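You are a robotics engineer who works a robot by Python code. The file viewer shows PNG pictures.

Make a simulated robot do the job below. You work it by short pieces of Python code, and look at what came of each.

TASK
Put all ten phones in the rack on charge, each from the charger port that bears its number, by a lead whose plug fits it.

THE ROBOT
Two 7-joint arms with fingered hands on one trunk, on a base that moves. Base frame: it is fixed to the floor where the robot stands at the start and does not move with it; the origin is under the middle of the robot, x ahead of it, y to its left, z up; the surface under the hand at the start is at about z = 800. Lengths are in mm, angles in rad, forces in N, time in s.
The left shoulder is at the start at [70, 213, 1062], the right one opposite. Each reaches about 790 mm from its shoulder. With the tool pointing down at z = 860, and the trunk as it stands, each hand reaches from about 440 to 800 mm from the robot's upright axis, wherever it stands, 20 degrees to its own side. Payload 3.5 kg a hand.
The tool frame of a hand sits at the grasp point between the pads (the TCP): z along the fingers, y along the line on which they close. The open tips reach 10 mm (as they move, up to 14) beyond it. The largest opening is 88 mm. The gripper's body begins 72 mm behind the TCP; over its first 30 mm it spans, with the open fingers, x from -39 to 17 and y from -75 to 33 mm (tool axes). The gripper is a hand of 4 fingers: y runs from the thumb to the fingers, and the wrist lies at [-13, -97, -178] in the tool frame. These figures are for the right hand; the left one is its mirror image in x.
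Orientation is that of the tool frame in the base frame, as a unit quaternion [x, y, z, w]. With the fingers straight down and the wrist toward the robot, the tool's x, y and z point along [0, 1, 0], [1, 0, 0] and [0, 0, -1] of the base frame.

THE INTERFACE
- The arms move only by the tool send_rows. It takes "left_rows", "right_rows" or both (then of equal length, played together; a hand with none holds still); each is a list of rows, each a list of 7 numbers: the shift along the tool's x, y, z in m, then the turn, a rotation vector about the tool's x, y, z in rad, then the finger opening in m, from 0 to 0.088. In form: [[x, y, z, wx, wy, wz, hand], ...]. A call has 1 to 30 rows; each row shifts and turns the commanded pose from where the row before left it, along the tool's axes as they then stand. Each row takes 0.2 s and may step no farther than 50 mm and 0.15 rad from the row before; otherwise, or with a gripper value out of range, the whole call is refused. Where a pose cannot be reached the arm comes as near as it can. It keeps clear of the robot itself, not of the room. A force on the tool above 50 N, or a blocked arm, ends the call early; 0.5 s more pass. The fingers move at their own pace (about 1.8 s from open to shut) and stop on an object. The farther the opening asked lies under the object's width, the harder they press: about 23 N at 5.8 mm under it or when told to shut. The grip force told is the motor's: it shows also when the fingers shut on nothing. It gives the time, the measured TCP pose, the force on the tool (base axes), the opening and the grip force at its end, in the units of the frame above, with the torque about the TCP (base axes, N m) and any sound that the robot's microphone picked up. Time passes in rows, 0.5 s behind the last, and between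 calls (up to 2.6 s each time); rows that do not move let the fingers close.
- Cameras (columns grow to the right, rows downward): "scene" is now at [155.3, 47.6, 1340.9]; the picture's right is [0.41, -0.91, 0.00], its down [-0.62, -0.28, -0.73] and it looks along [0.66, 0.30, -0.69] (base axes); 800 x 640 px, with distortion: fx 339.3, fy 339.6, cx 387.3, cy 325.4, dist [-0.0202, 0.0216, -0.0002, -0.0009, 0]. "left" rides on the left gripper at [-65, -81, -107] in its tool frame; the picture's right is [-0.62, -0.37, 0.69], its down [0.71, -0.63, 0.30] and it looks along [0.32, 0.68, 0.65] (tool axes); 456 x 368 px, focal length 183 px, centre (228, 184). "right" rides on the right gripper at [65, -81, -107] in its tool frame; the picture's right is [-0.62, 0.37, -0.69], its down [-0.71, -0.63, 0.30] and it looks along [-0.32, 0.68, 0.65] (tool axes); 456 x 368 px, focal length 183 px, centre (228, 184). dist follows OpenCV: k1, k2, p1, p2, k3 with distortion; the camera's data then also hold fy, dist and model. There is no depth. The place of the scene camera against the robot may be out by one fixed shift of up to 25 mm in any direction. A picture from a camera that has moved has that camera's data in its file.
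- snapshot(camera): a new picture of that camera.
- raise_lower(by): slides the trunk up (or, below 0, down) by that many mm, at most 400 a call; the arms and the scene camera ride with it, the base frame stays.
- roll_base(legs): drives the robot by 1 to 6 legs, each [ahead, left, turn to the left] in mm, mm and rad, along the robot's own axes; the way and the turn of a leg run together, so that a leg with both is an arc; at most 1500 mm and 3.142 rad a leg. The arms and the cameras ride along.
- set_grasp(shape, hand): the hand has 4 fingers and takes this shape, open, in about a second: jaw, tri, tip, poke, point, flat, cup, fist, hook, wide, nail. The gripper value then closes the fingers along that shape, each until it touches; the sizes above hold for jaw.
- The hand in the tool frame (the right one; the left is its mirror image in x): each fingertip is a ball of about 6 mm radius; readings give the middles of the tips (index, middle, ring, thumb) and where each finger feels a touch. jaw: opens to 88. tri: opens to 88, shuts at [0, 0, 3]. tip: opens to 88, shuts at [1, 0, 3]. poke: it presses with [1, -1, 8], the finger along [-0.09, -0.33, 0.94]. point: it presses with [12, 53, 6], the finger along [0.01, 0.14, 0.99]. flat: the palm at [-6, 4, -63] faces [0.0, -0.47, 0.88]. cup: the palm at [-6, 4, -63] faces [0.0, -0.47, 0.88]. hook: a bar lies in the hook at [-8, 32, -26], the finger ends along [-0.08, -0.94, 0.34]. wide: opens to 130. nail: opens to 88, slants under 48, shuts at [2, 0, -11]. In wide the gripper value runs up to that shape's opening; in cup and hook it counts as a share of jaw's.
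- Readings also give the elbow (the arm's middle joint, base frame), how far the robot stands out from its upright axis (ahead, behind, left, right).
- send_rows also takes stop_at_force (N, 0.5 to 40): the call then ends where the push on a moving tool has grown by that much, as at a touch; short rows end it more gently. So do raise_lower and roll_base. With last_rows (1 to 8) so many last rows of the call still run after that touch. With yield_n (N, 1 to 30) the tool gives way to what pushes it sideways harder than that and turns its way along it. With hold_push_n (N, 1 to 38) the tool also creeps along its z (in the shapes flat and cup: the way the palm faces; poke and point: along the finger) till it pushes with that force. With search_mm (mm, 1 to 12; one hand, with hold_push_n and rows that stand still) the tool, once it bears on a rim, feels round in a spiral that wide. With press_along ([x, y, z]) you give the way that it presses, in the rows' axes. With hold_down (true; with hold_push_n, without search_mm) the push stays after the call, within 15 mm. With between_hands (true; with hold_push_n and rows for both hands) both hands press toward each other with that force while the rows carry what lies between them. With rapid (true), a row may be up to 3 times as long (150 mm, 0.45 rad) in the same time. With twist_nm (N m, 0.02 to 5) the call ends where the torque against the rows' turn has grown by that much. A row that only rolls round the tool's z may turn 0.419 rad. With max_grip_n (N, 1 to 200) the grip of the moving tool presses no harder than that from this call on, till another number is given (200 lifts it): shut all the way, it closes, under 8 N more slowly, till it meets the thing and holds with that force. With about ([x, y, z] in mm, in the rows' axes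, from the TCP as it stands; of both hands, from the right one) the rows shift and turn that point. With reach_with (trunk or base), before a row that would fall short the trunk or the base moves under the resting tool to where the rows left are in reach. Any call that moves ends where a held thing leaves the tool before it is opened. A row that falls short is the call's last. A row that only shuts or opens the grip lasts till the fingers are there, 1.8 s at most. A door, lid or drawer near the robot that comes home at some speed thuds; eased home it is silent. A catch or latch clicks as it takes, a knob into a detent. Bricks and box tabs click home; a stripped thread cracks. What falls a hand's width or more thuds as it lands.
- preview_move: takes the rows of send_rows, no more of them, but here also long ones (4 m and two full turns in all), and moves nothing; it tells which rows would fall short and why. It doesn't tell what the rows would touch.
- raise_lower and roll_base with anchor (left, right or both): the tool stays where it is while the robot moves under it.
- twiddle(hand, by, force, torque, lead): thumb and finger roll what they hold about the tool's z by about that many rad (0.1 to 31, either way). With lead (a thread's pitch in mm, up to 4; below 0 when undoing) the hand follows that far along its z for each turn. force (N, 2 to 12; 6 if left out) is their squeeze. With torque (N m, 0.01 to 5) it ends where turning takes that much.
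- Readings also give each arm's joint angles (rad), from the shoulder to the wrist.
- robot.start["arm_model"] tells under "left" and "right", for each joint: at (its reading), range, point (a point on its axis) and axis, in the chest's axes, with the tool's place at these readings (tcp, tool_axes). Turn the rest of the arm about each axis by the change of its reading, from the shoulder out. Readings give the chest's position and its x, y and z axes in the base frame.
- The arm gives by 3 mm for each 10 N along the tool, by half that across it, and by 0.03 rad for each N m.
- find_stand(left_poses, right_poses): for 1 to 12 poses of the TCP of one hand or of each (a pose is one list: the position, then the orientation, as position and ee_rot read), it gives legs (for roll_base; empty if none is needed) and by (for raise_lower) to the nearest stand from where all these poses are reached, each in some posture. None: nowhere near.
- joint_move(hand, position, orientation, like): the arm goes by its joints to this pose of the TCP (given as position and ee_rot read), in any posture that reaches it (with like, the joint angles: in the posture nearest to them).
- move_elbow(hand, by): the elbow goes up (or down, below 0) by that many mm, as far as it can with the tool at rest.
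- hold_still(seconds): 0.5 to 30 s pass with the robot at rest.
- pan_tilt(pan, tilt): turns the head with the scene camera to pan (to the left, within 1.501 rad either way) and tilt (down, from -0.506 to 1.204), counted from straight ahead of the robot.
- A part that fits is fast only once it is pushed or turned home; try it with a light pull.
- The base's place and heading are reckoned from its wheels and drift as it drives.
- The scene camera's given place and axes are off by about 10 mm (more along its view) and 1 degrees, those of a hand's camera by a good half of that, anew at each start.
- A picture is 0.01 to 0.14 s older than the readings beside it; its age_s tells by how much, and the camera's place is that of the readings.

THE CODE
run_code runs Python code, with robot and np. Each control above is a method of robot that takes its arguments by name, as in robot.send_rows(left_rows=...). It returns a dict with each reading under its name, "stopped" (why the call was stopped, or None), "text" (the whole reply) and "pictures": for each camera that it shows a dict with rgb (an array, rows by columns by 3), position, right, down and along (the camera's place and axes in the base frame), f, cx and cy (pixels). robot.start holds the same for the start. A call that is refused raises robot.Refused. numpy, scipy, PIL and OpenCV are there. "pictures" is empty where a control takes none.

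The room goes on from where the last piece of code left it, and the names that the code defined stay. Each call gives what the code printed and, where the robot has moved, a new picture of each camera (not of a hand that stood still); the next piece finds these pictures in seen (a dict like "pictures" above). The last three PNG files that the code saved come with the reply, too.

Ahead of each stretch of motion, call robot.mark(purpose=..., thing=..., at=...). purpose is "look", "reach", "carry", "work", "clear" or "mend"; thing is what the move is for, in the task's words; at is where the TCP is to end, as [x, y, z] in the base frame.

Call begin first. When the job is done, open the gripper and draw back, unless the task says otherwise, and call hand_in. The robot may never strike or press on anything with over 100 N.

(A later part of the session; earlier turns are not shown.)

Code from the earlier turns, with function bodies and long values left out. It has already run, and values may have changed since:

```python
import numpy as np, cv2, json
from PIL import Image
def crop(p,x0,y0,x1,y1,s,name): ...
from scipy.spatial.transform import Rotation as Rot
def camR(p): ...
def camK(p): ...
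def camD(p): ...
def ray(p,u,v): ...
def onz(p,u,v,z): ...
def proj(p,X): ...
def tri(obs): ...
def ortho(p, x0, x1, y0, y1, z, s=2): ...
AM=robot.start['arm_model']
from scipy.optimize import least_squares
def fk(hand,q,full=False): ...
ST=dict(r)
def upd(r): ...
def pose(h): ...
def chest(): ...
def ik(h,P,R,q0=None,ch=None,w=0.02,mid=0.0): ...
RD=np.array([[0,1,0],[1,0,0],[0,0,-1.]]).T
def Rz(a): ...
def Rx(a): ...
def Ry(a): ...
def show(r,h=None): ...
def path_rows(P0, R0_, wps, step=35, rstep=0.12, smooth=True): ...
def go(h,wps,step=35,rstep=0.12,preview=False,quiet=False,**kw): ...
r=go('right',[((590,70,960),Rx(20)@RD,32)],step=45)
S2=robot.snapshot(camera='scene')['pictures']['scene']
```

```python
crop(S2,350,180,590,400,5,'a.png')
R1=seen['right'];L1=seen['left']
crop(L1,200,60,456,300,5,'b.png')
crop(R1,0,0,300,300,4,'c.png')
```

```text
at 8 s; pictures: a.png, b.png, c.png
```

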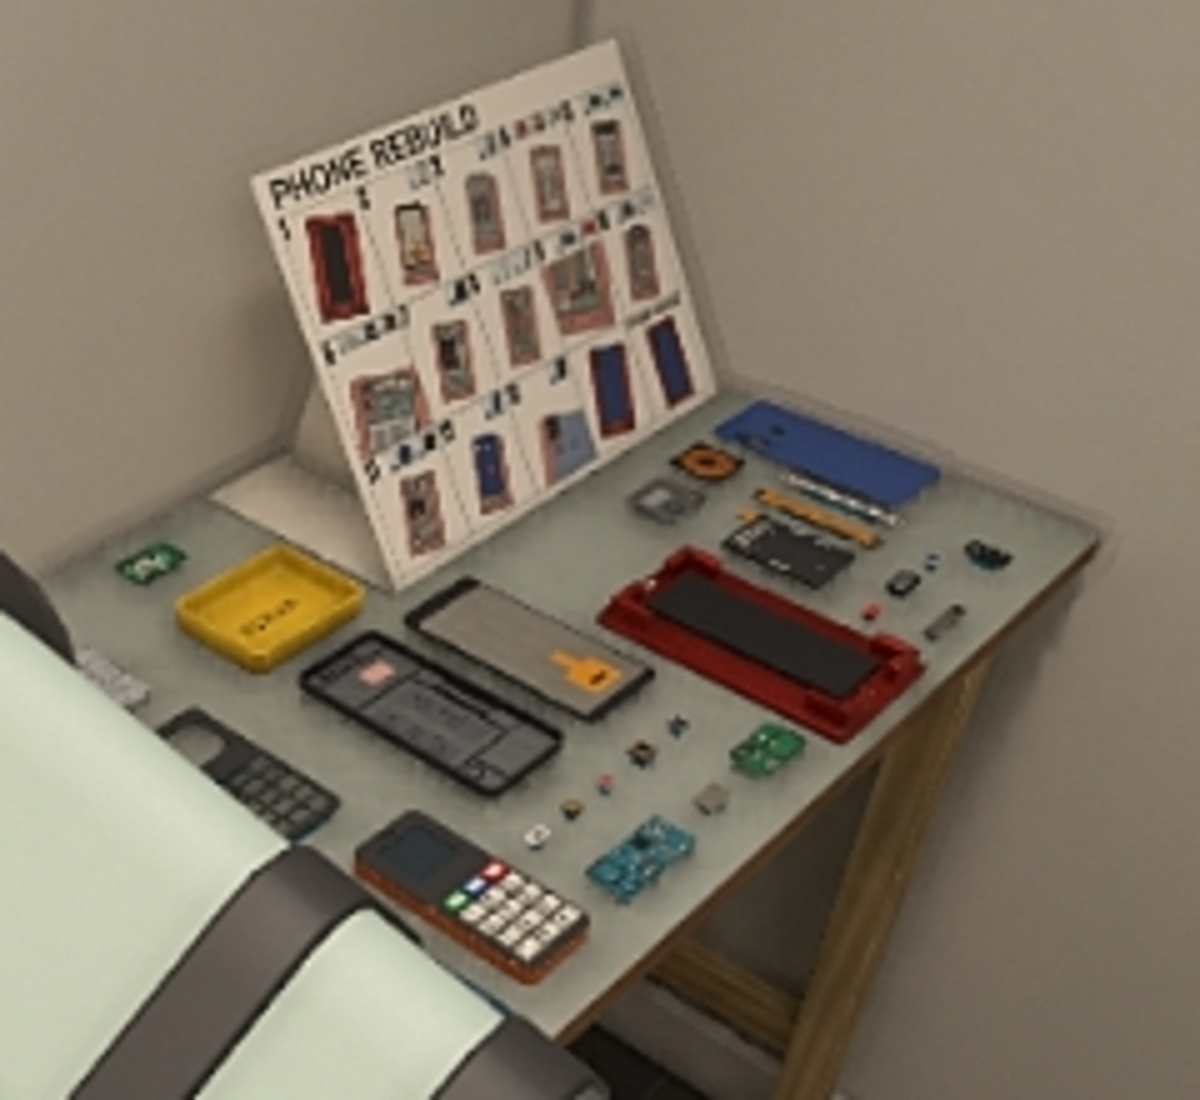

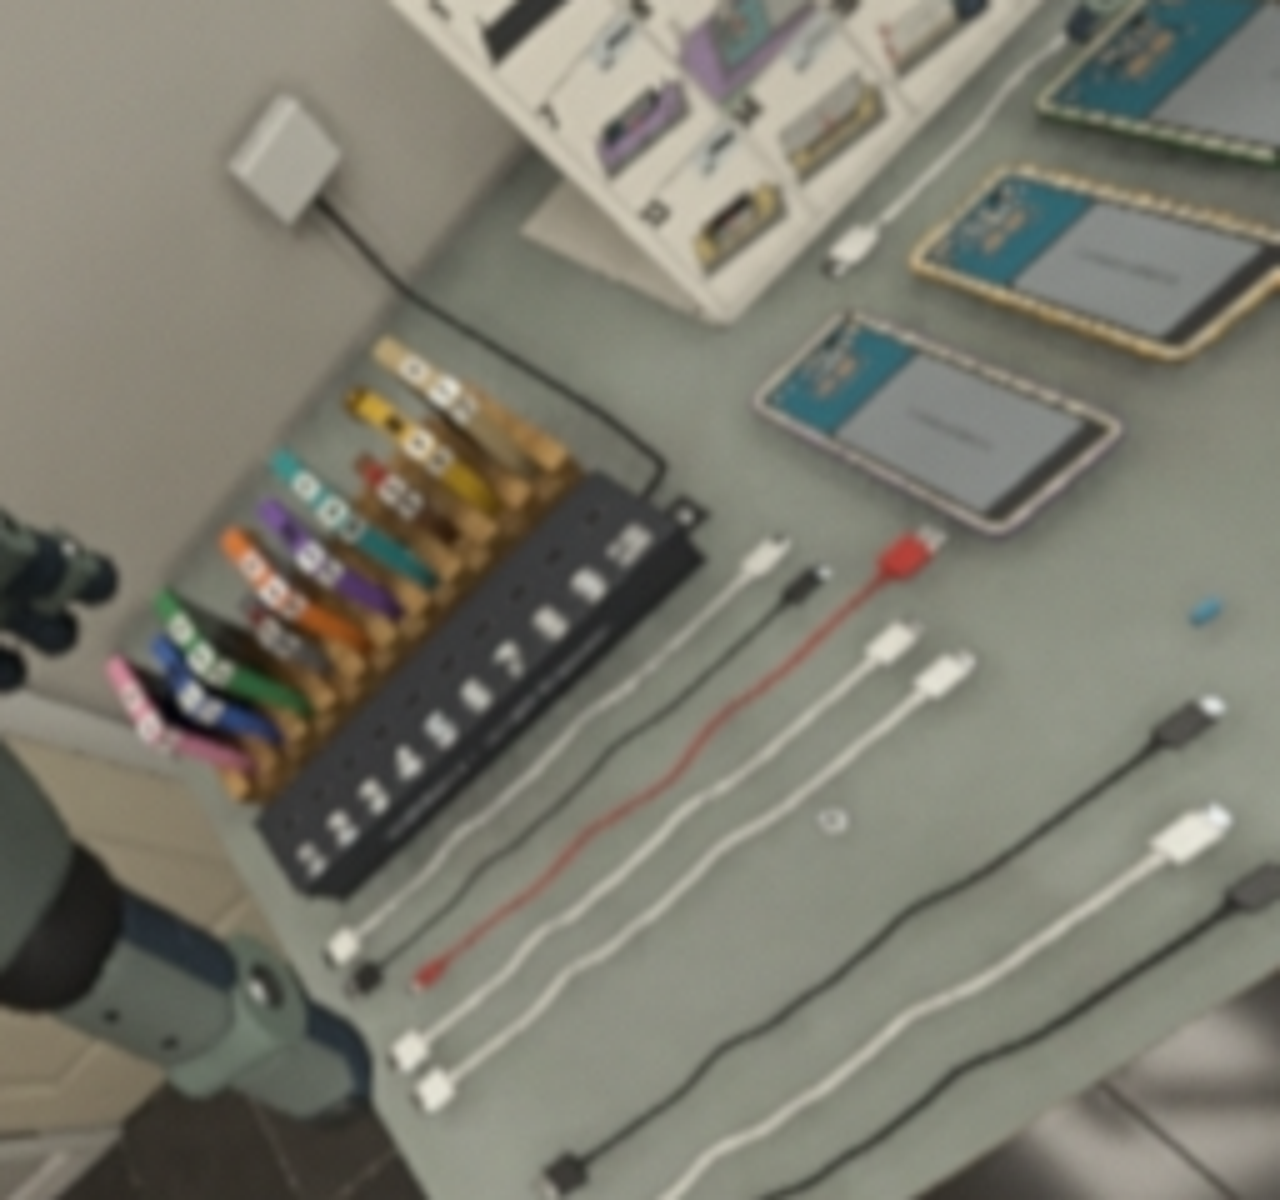

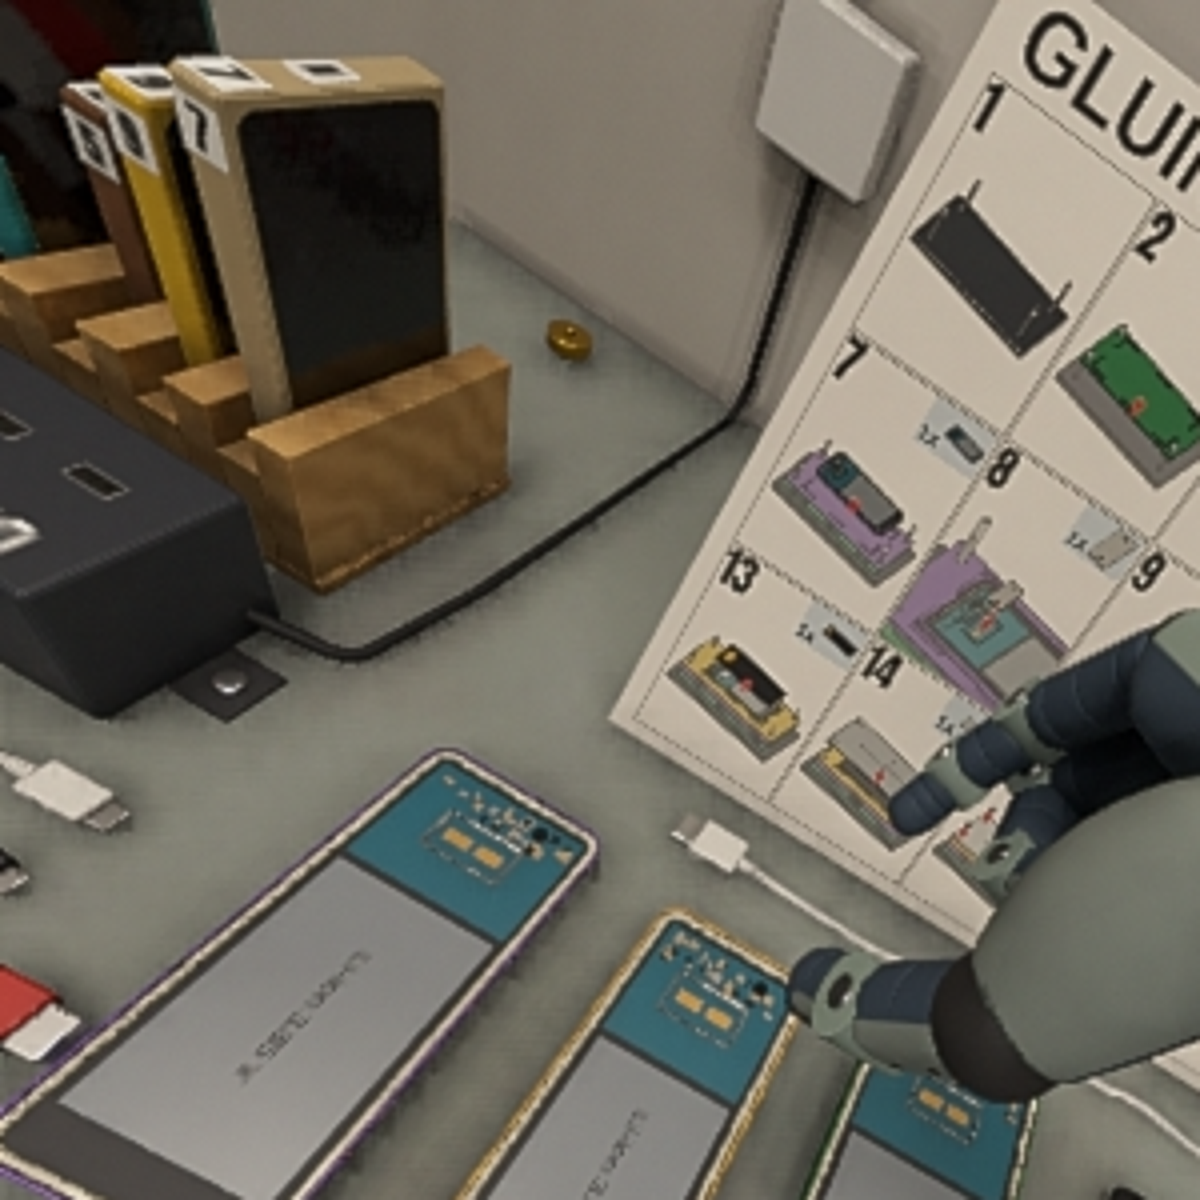

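```python
robot.mark(purpose="look",thing="the second red lead",at=[590,70,960])
upd(robot.pan_tilt(pan=-1.5,tilt=0.6))
S3=robot.snapshot(camera='scene')['pictures']['scene'];Image.fromarray(S3['rgb']).save('a.png')
upd(robot.pan_tilt(pan=0.3,tilt=0.8))
S4=robot.snapshot(camera='scene')['pictures']['scene']
```

```text
at 12 s; pictures: scene, a.png
```

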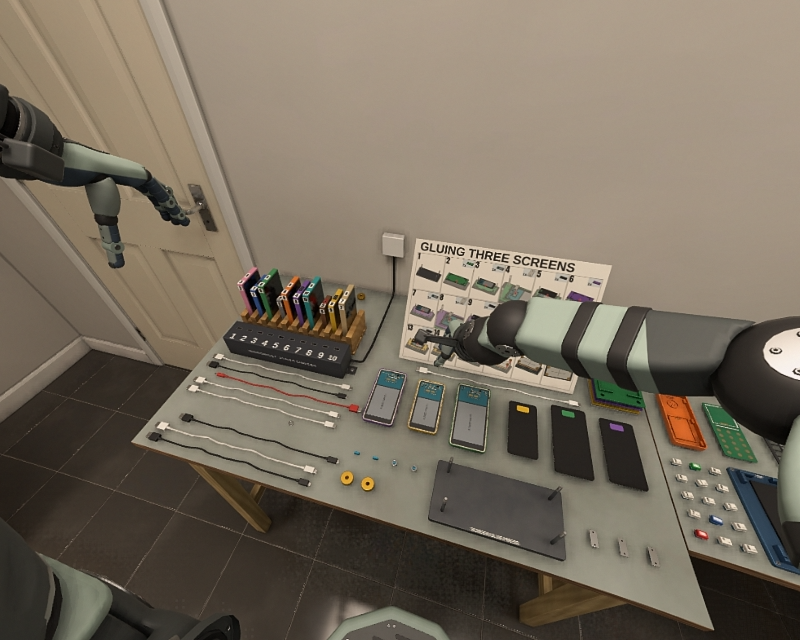

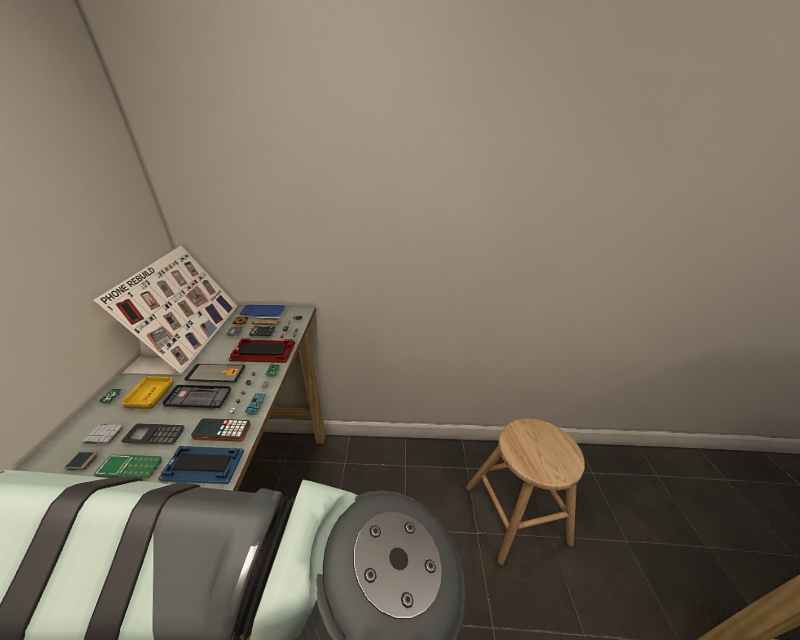

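```python
robot.mark(purpose="look",thing="the second red lead",at=[590,70,960])
upd(robot.pan_tilt(pan=1.5,tilt=0.6))
S5=robot.snapshot(camera='scene')['pictures']['scene']
print(onz(S3,725,635,0),onz(S3,795,590,300),onz(S3,540,450,450),onz(S3,600,440,0))
```

```text
[-1042.86  -579.2      0.  ] [-1095.51  -615.8    300.  ] [-437.22 -911.82  450.  ] [ -987.05 -1333.98     0.  ]
at 14 s; pictures: scene
```

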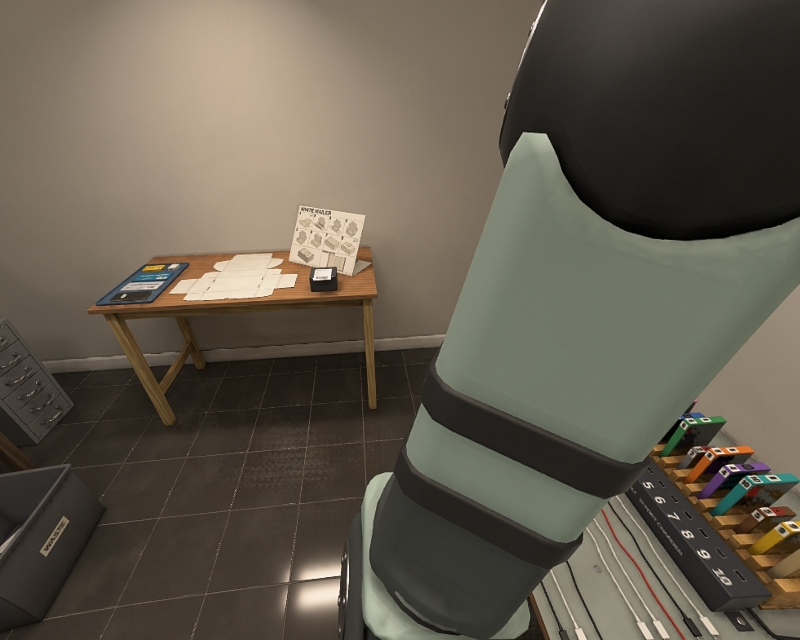

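```python
crop(S5,70,190,400,340,4.5,'a.png')
crop(S5,600,390,800,640,5,'b.png')
crop(S4,200,230,440,400,6,'c.png')
print(onz(S5,88,313,800),onz(S5,378,296,800),onz(S5,40,560,300))
```

```text
[-1028.01  1331.93   800.  ] [ 114.07 1377.82  800.  ] [-984.32  676.57  300.  ]
at 14 s; pictures: a.png, b.png, c.png
```

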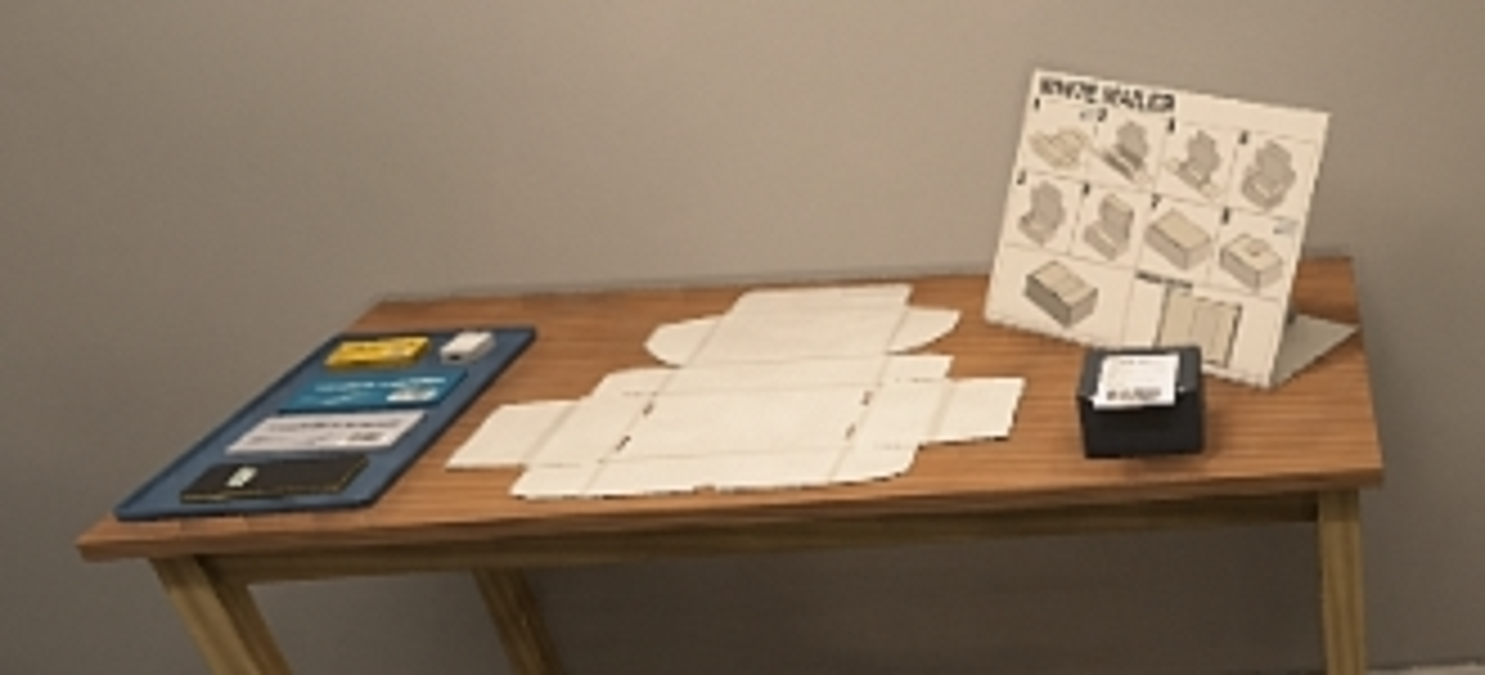

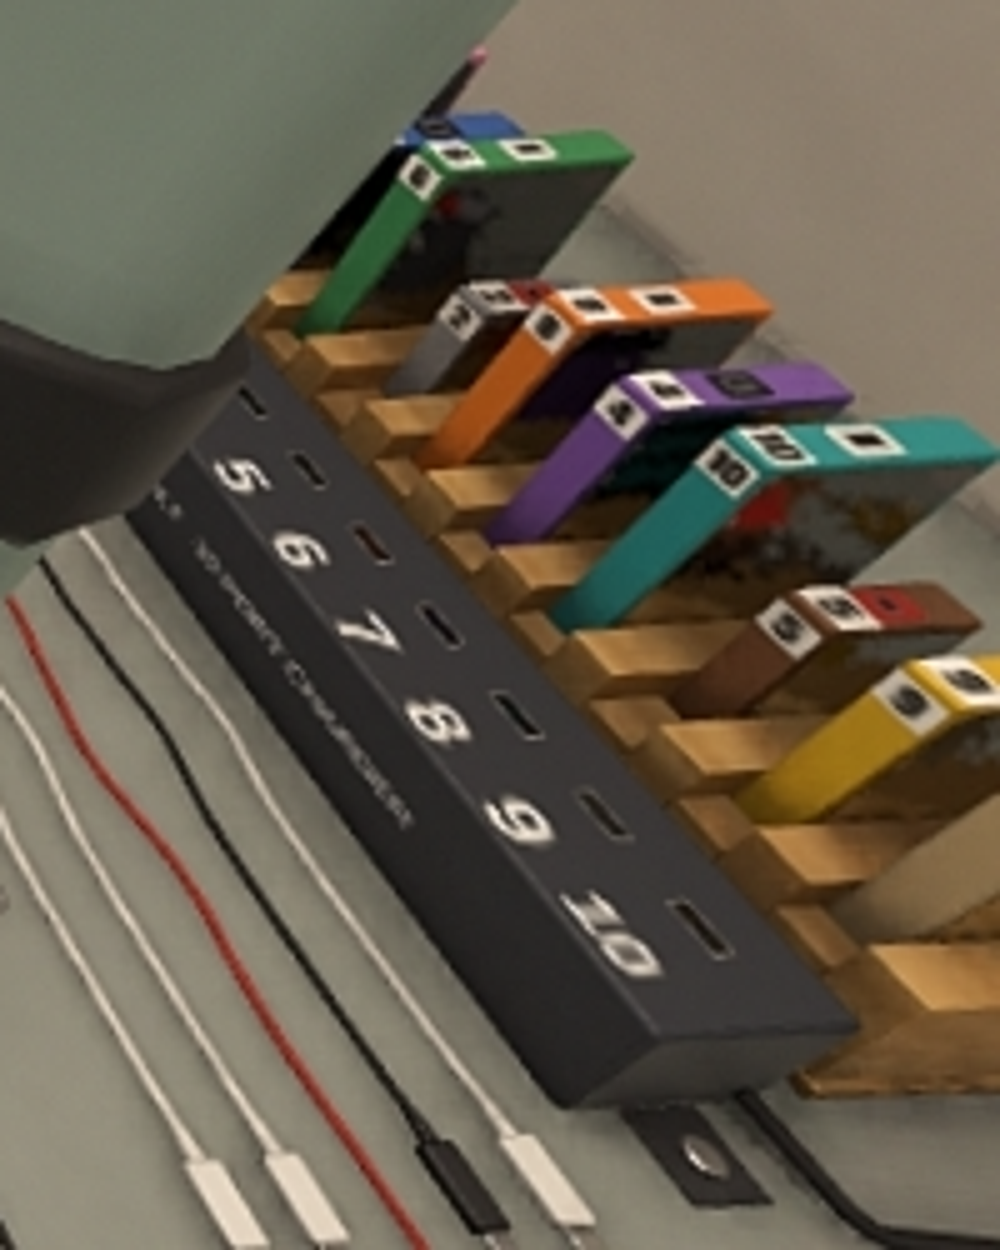

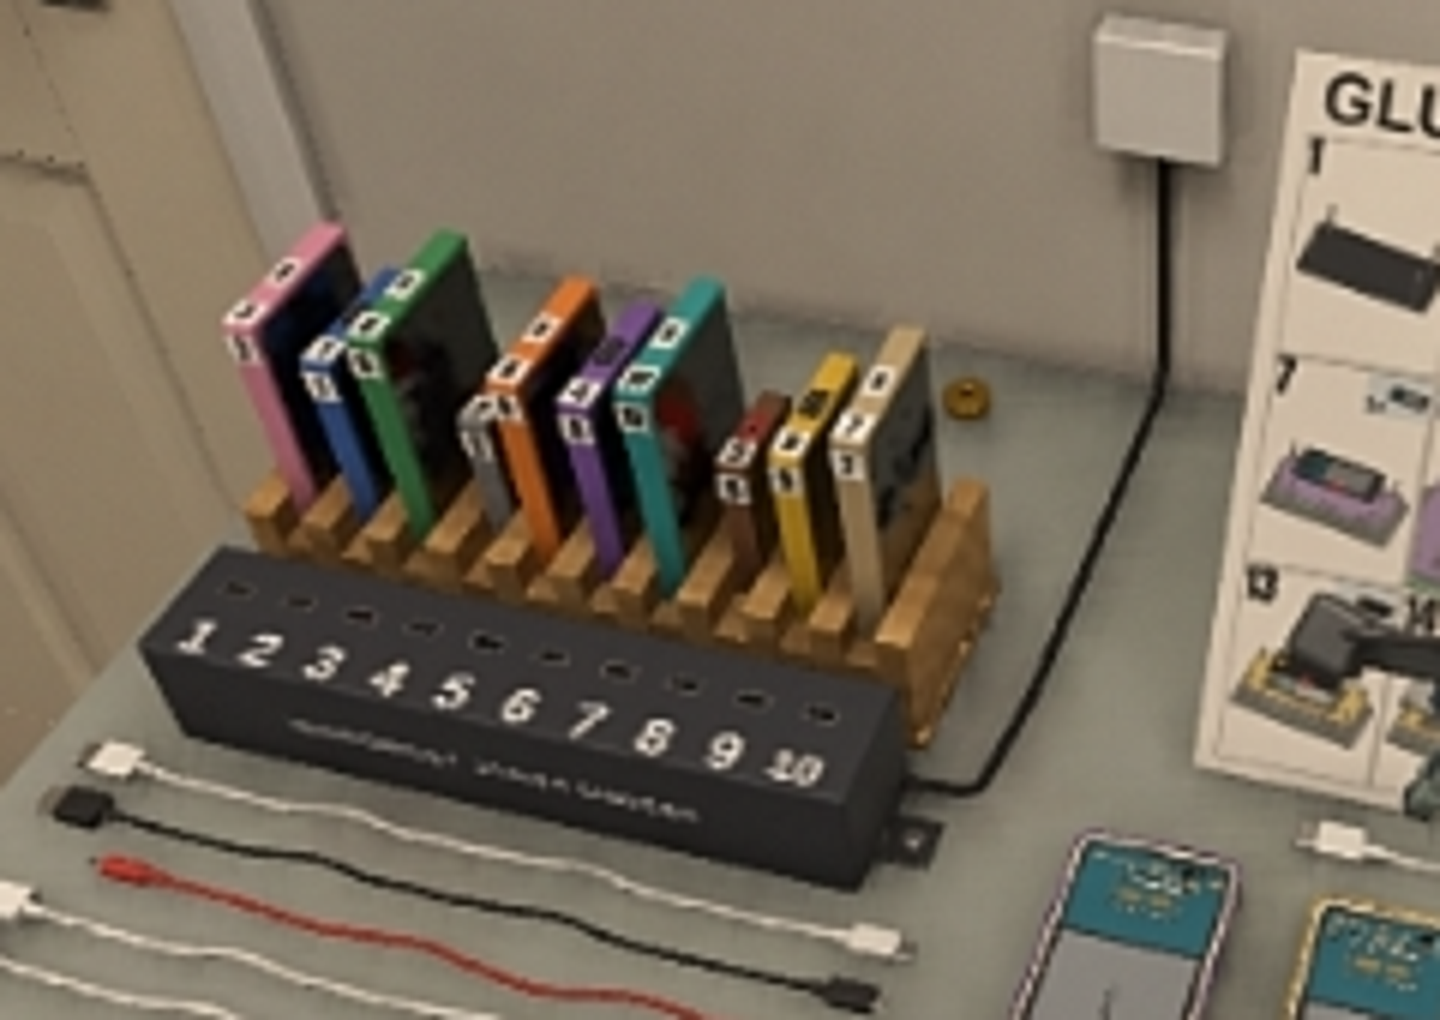

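```python
robot.mark(purpose="look",thing="the second red lead",at=[0,595,960])
r=upd(robot.roll_base(legs=[[0,0,1.4]]));show(r);print(r['robot x, y, heading'],r['chest position'])
S6=robot.snapshot(camera='scene')['pictures']['scene']
```

```text
left [-359.3, 455.3, 1269.1] [0.067, 0.998, -0.001, 0.001] F [-0.5, -0.2, -0.4] T [-0.01, -0.01, -0.01] w 87.6 g 0.1 q [2.964, -0.052, -1.086, 1.805, -0.969, -0.628, -0.19] elb [-203.6, 164.6, 1501.7]
right [9.3, 596.7, 961.6] [0.065, 0.983, 0.012, -0.173] F [-0.2, -0.4, -0.2] T [0.0, -0.02, 0.02] w 30.9 g 0.1 q [1.876, 0.03, 0.944, 1.403, 0.609, 0.211, -0.024] elb [243.3, 325.8, 1285.2]
t 17.2 stopped None []
[-1.0, 1.0, 1.434] [-1.9, 2.7, 1213.0]
at 17 s; pictures: scene, right, left
```

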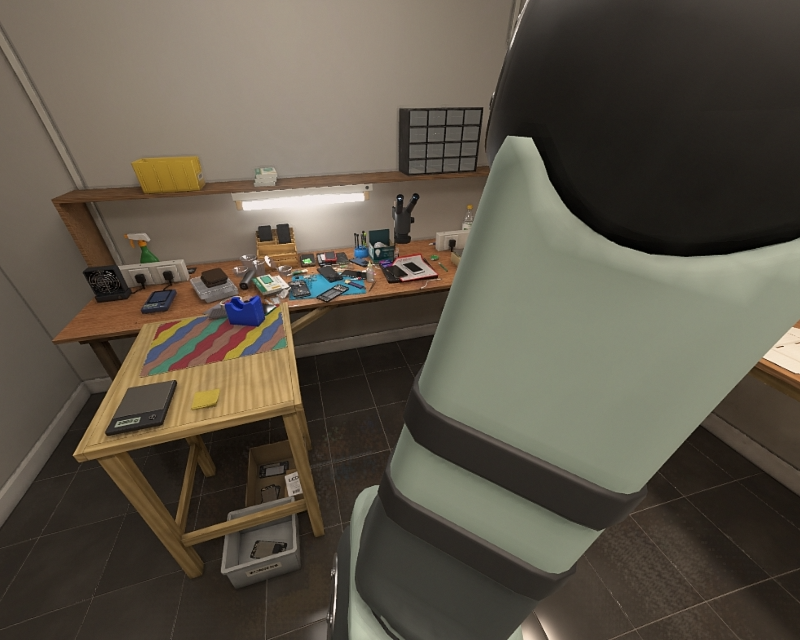

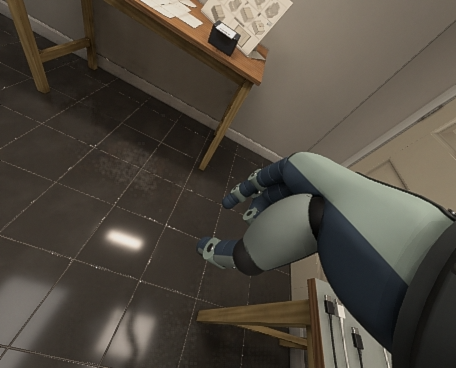

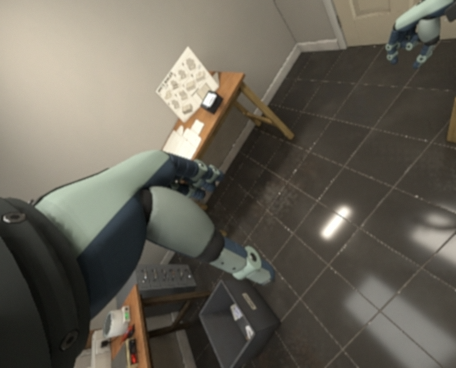

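```python
crop(S6,50,190,290,400,6,'a.png')
crop(S6,250,170,490,330,6,'b.png')
crop(S6,170,400,350,600,5,'c.png')
```

```text
at 17 s; pictures: a.png, b.png, c.png
```

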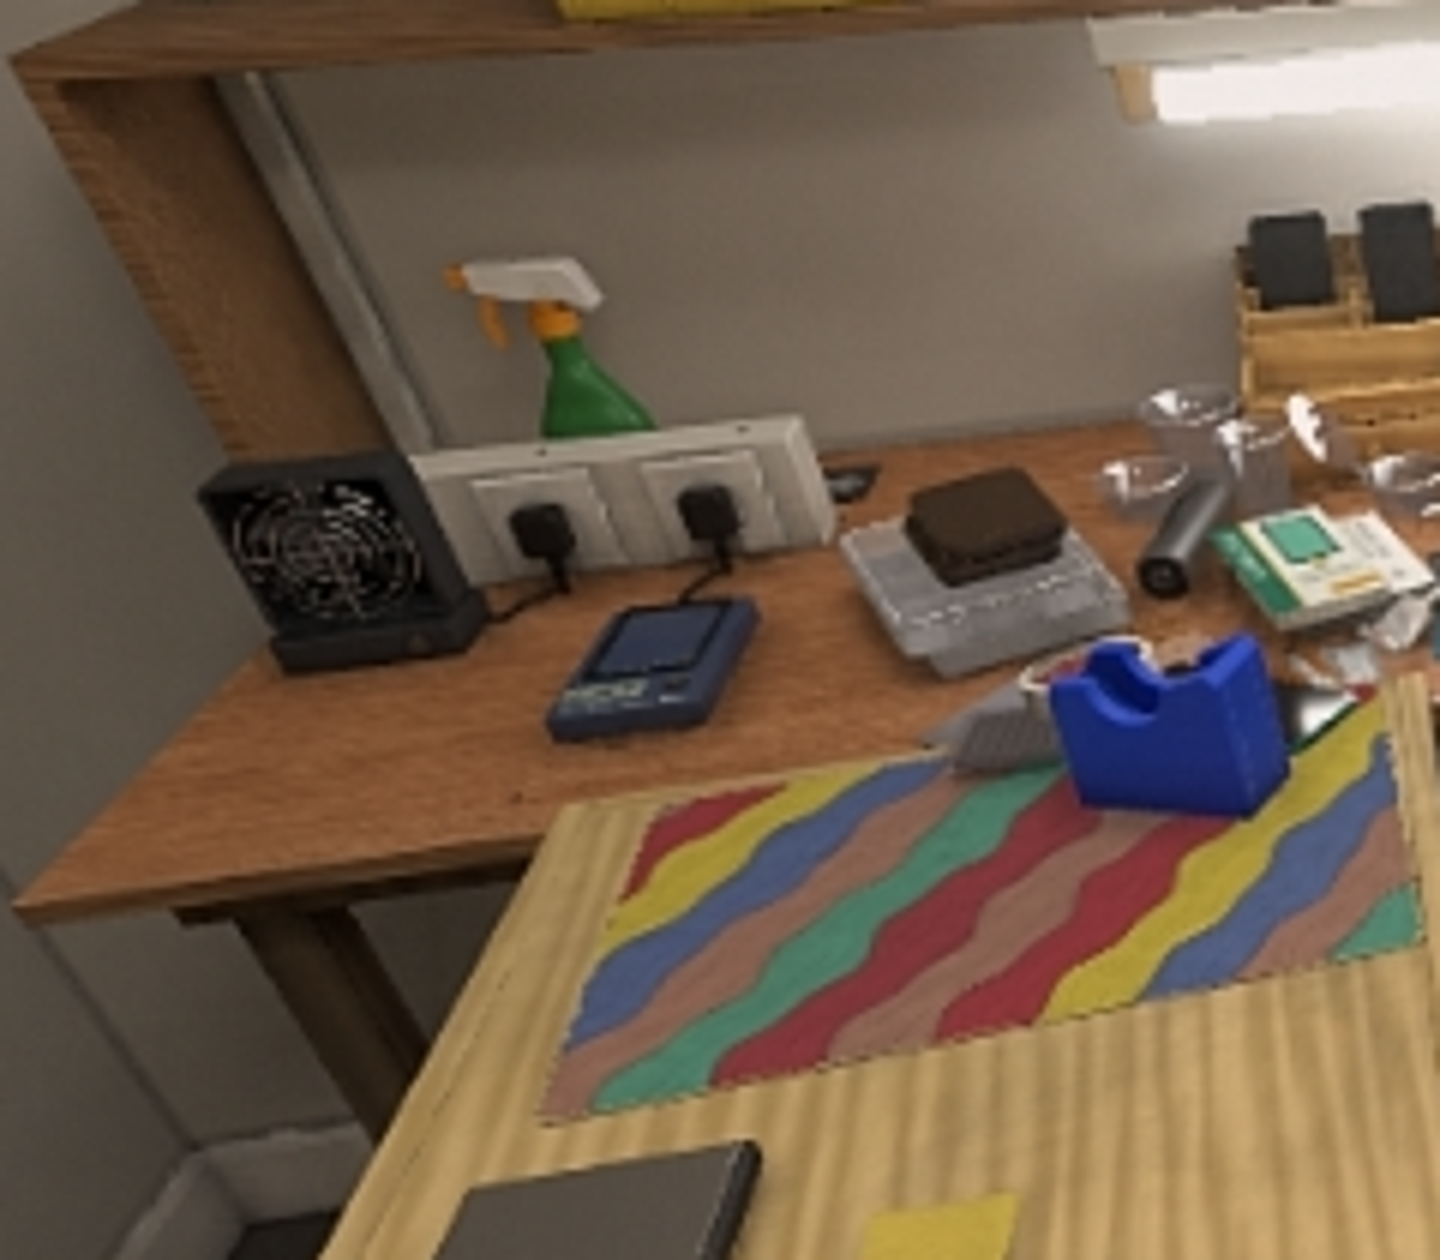

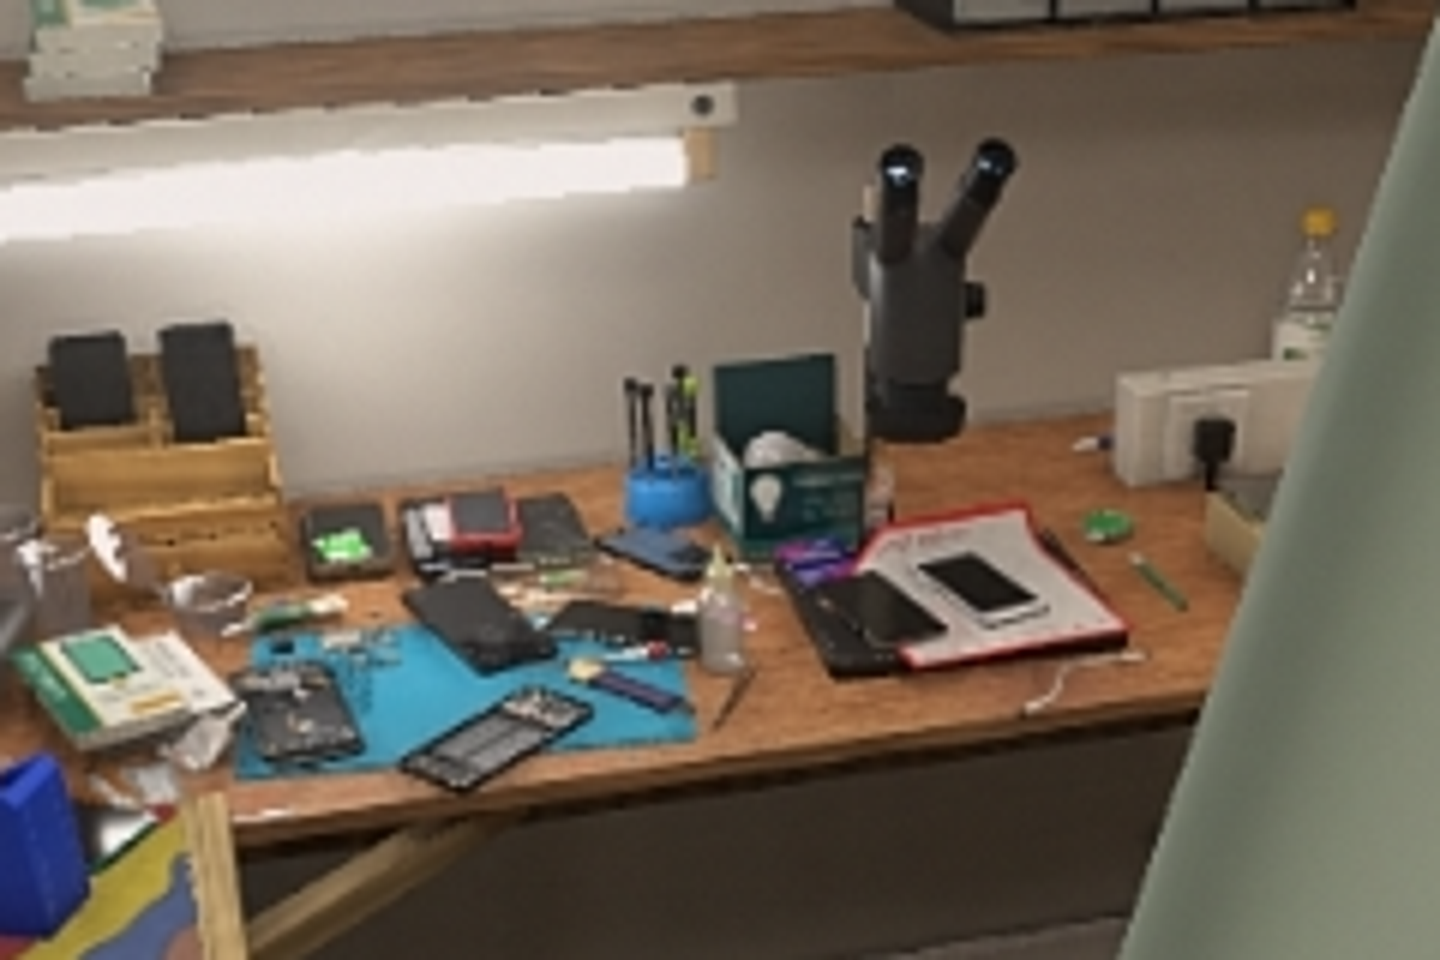

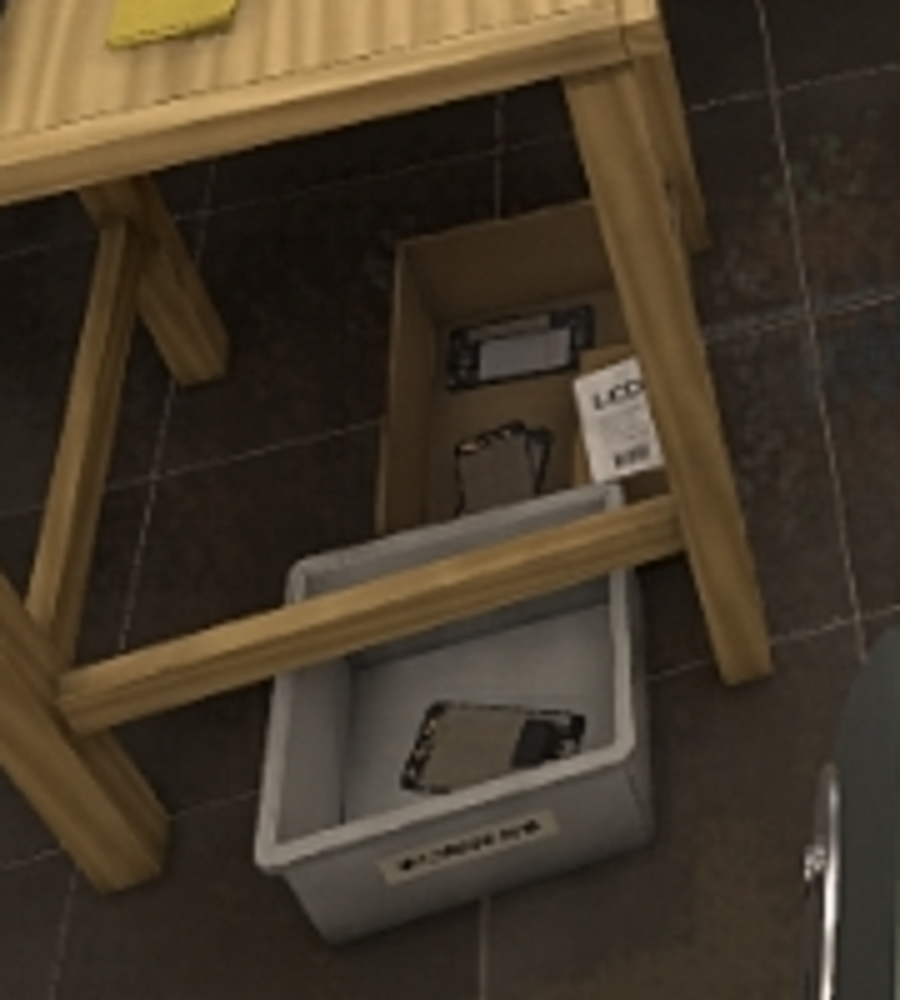

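```python
def leg_to(x,y,hd):
    x0,y0,h0=ST['robot x, y, heading'];th=hd-h0
    d=np.array([[np.cos(h0),np.sin(h0)],[-np.sin(h0),np.cos(h0)]])@np.array([x-x0,y-y0])
    if abs(th)>1e-3:
        V=np.array([[np.sin(th),-(1-np.cos(th))],[1-np.cos(th),np.sin(th)]])/th;d=np.linalg.solve(V,d)
    return [float(d[0]),float(d[1]),float(th)]
robot.mark(purpose="reach",thing="the leads in front of the charger",at=[590,500,960])
l=leg_to(0,430,0.0);print(l)
r=upd(robot.roll_base(legs=[l]));show(r);print(r['robot x, y, heading'],r['chest position'],r['stands out'])
upd(robot.pan_tilt(pan=0.0,tilt=0.95))
S7=robot.snapshot(camera='scene')['pictures']['scene']
```

```text
[308.415460802207, 352.1186841468523, -1.434]
left [428.3, 818.3, 1270.5] [0.731, 0.682, -0.001, 0.0] F [-0.1, 0.5, -0.3] T [-0.03, -0.02, 0.04] w 87.6 g 0.0 q [2.965, -0.052, -1.087, 1.805, -0.969, -0.628, -0.19] elb [146.8, 643.4, 1500.7]
right [590.7, 458.3, 961.7] [0.72, 0.672, 0.127, -0.118] F [0.7, -0.4, 0.5] T [0.0, 0.0, 0.02] w 30.9 g 0.1 q [1.878, 0.03, 0.946, 1.405, 0.609, 0.213, -0.023] elb [338.7, 207.7, 1287.4]
t 21.3 stopped None ['cut short: leg 1']
[-0.9, 427.1, -0.068] [-1.0, 431.5, 1213.9] [633.0, 265.0, 472.0, 278.0]
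at 23 s; pictures: scene, right, left
```

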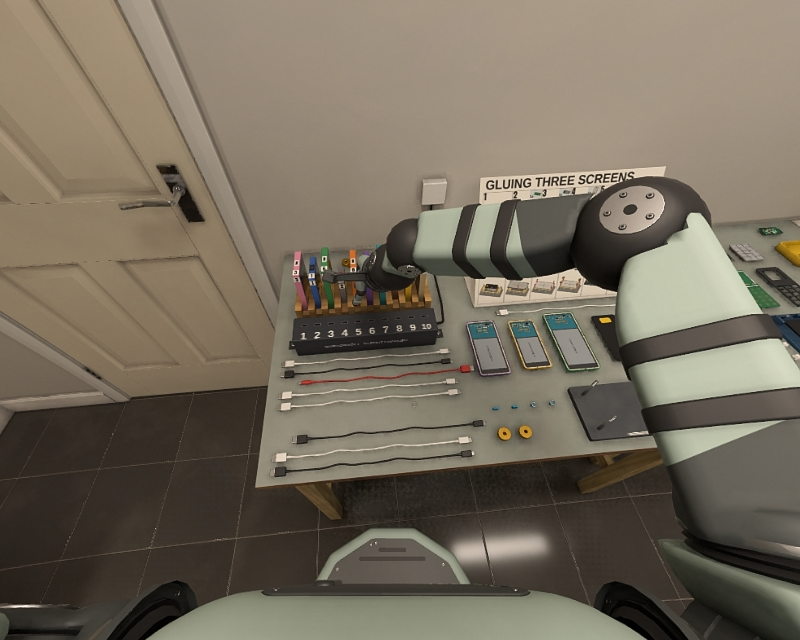

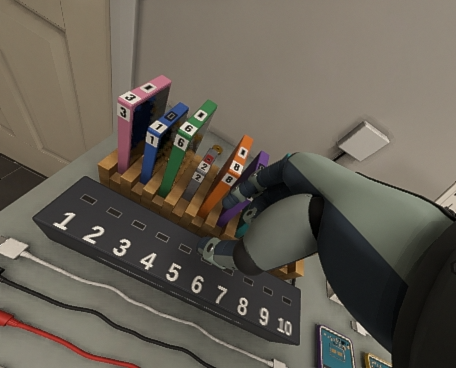

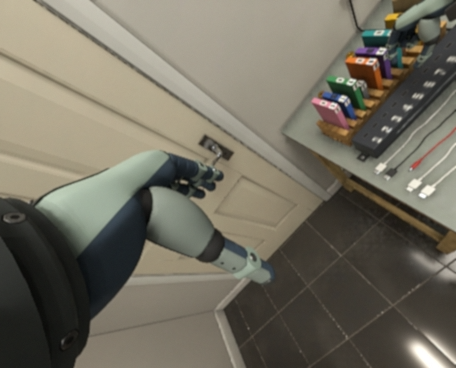

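```python
print(r['text'])
R2=seen['right'];L2=seen['left']
crop(R2,90,60,290,240,6,'a.png')
crop(S7,260,230,500,490,5,'b.png')
crop(R2,0,170,320,368,4.5,'c.png')
```

```text
t: 21.3
left_position: [428.3, 818.3, 1270.5]
left_ee_rot: [0.731, 0.682, -0.001, 0.0]
left_contact_force: [-0.1, 0.5, -0.3]
left_wrist_torque: [-0.03, -0.02, 0.04]
left_width: 87.6
left_grip_force: 0.0
left_shape: jaw
left_fingertips: [[-5.2, 49.1, 1.6], [8.5, 50.1, 2.9], [23.0, 50.2, 0.1], [0.2, -49.6, 1.6]]
left_joint angles: [2.965, -0.052, -1.087, 1.805, -0.969, -0.628, -0.19]
left_elbow: [146.8, 643.4, 1500.7]
right_position: [590.7, 458.3, 961.7]
right_ee_rot: [0.72, 0.672, 0.127, -0.118]
right_contact_force: [0.7, -0.4, 0.5]
right_wrist_torque: [0.0, 0.0, 0.02]
right_width: 30.9
right_grip_force: 0.1
right_shape: tip
right_fingertips: [[0.4, 22.6, 2.9], [-6.7, -3.0, -40.4], [-20.9, -5.9, -46.9], [-0.5, -23.6, 3.1]]
right_joint angles: [1.878, 0.03, 0.946, 1.405, 0.609, 0.213, -0.023]
right_elbow: [338.7, 207.7, 1287.4]
trunk travel left (down, up): [-776.0, 64.0]
robot x, y, heading: [-0.9, 427.1, -0.068]
stands out: [633.0, 265.0, 472.0, 278.0]
chest position: [-1.0, 431.5, 1213.9]
chest axes: [[0.9975, -0.0703, -0.002], [0.0703, 0.9975, -0.0008], [0.0021, 0.0007, 1.0]]
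head pan, tilt: [1.497, 0.6]
cut short: leg 1
at 23 s; pictures: a.png, b.png, c.png
```

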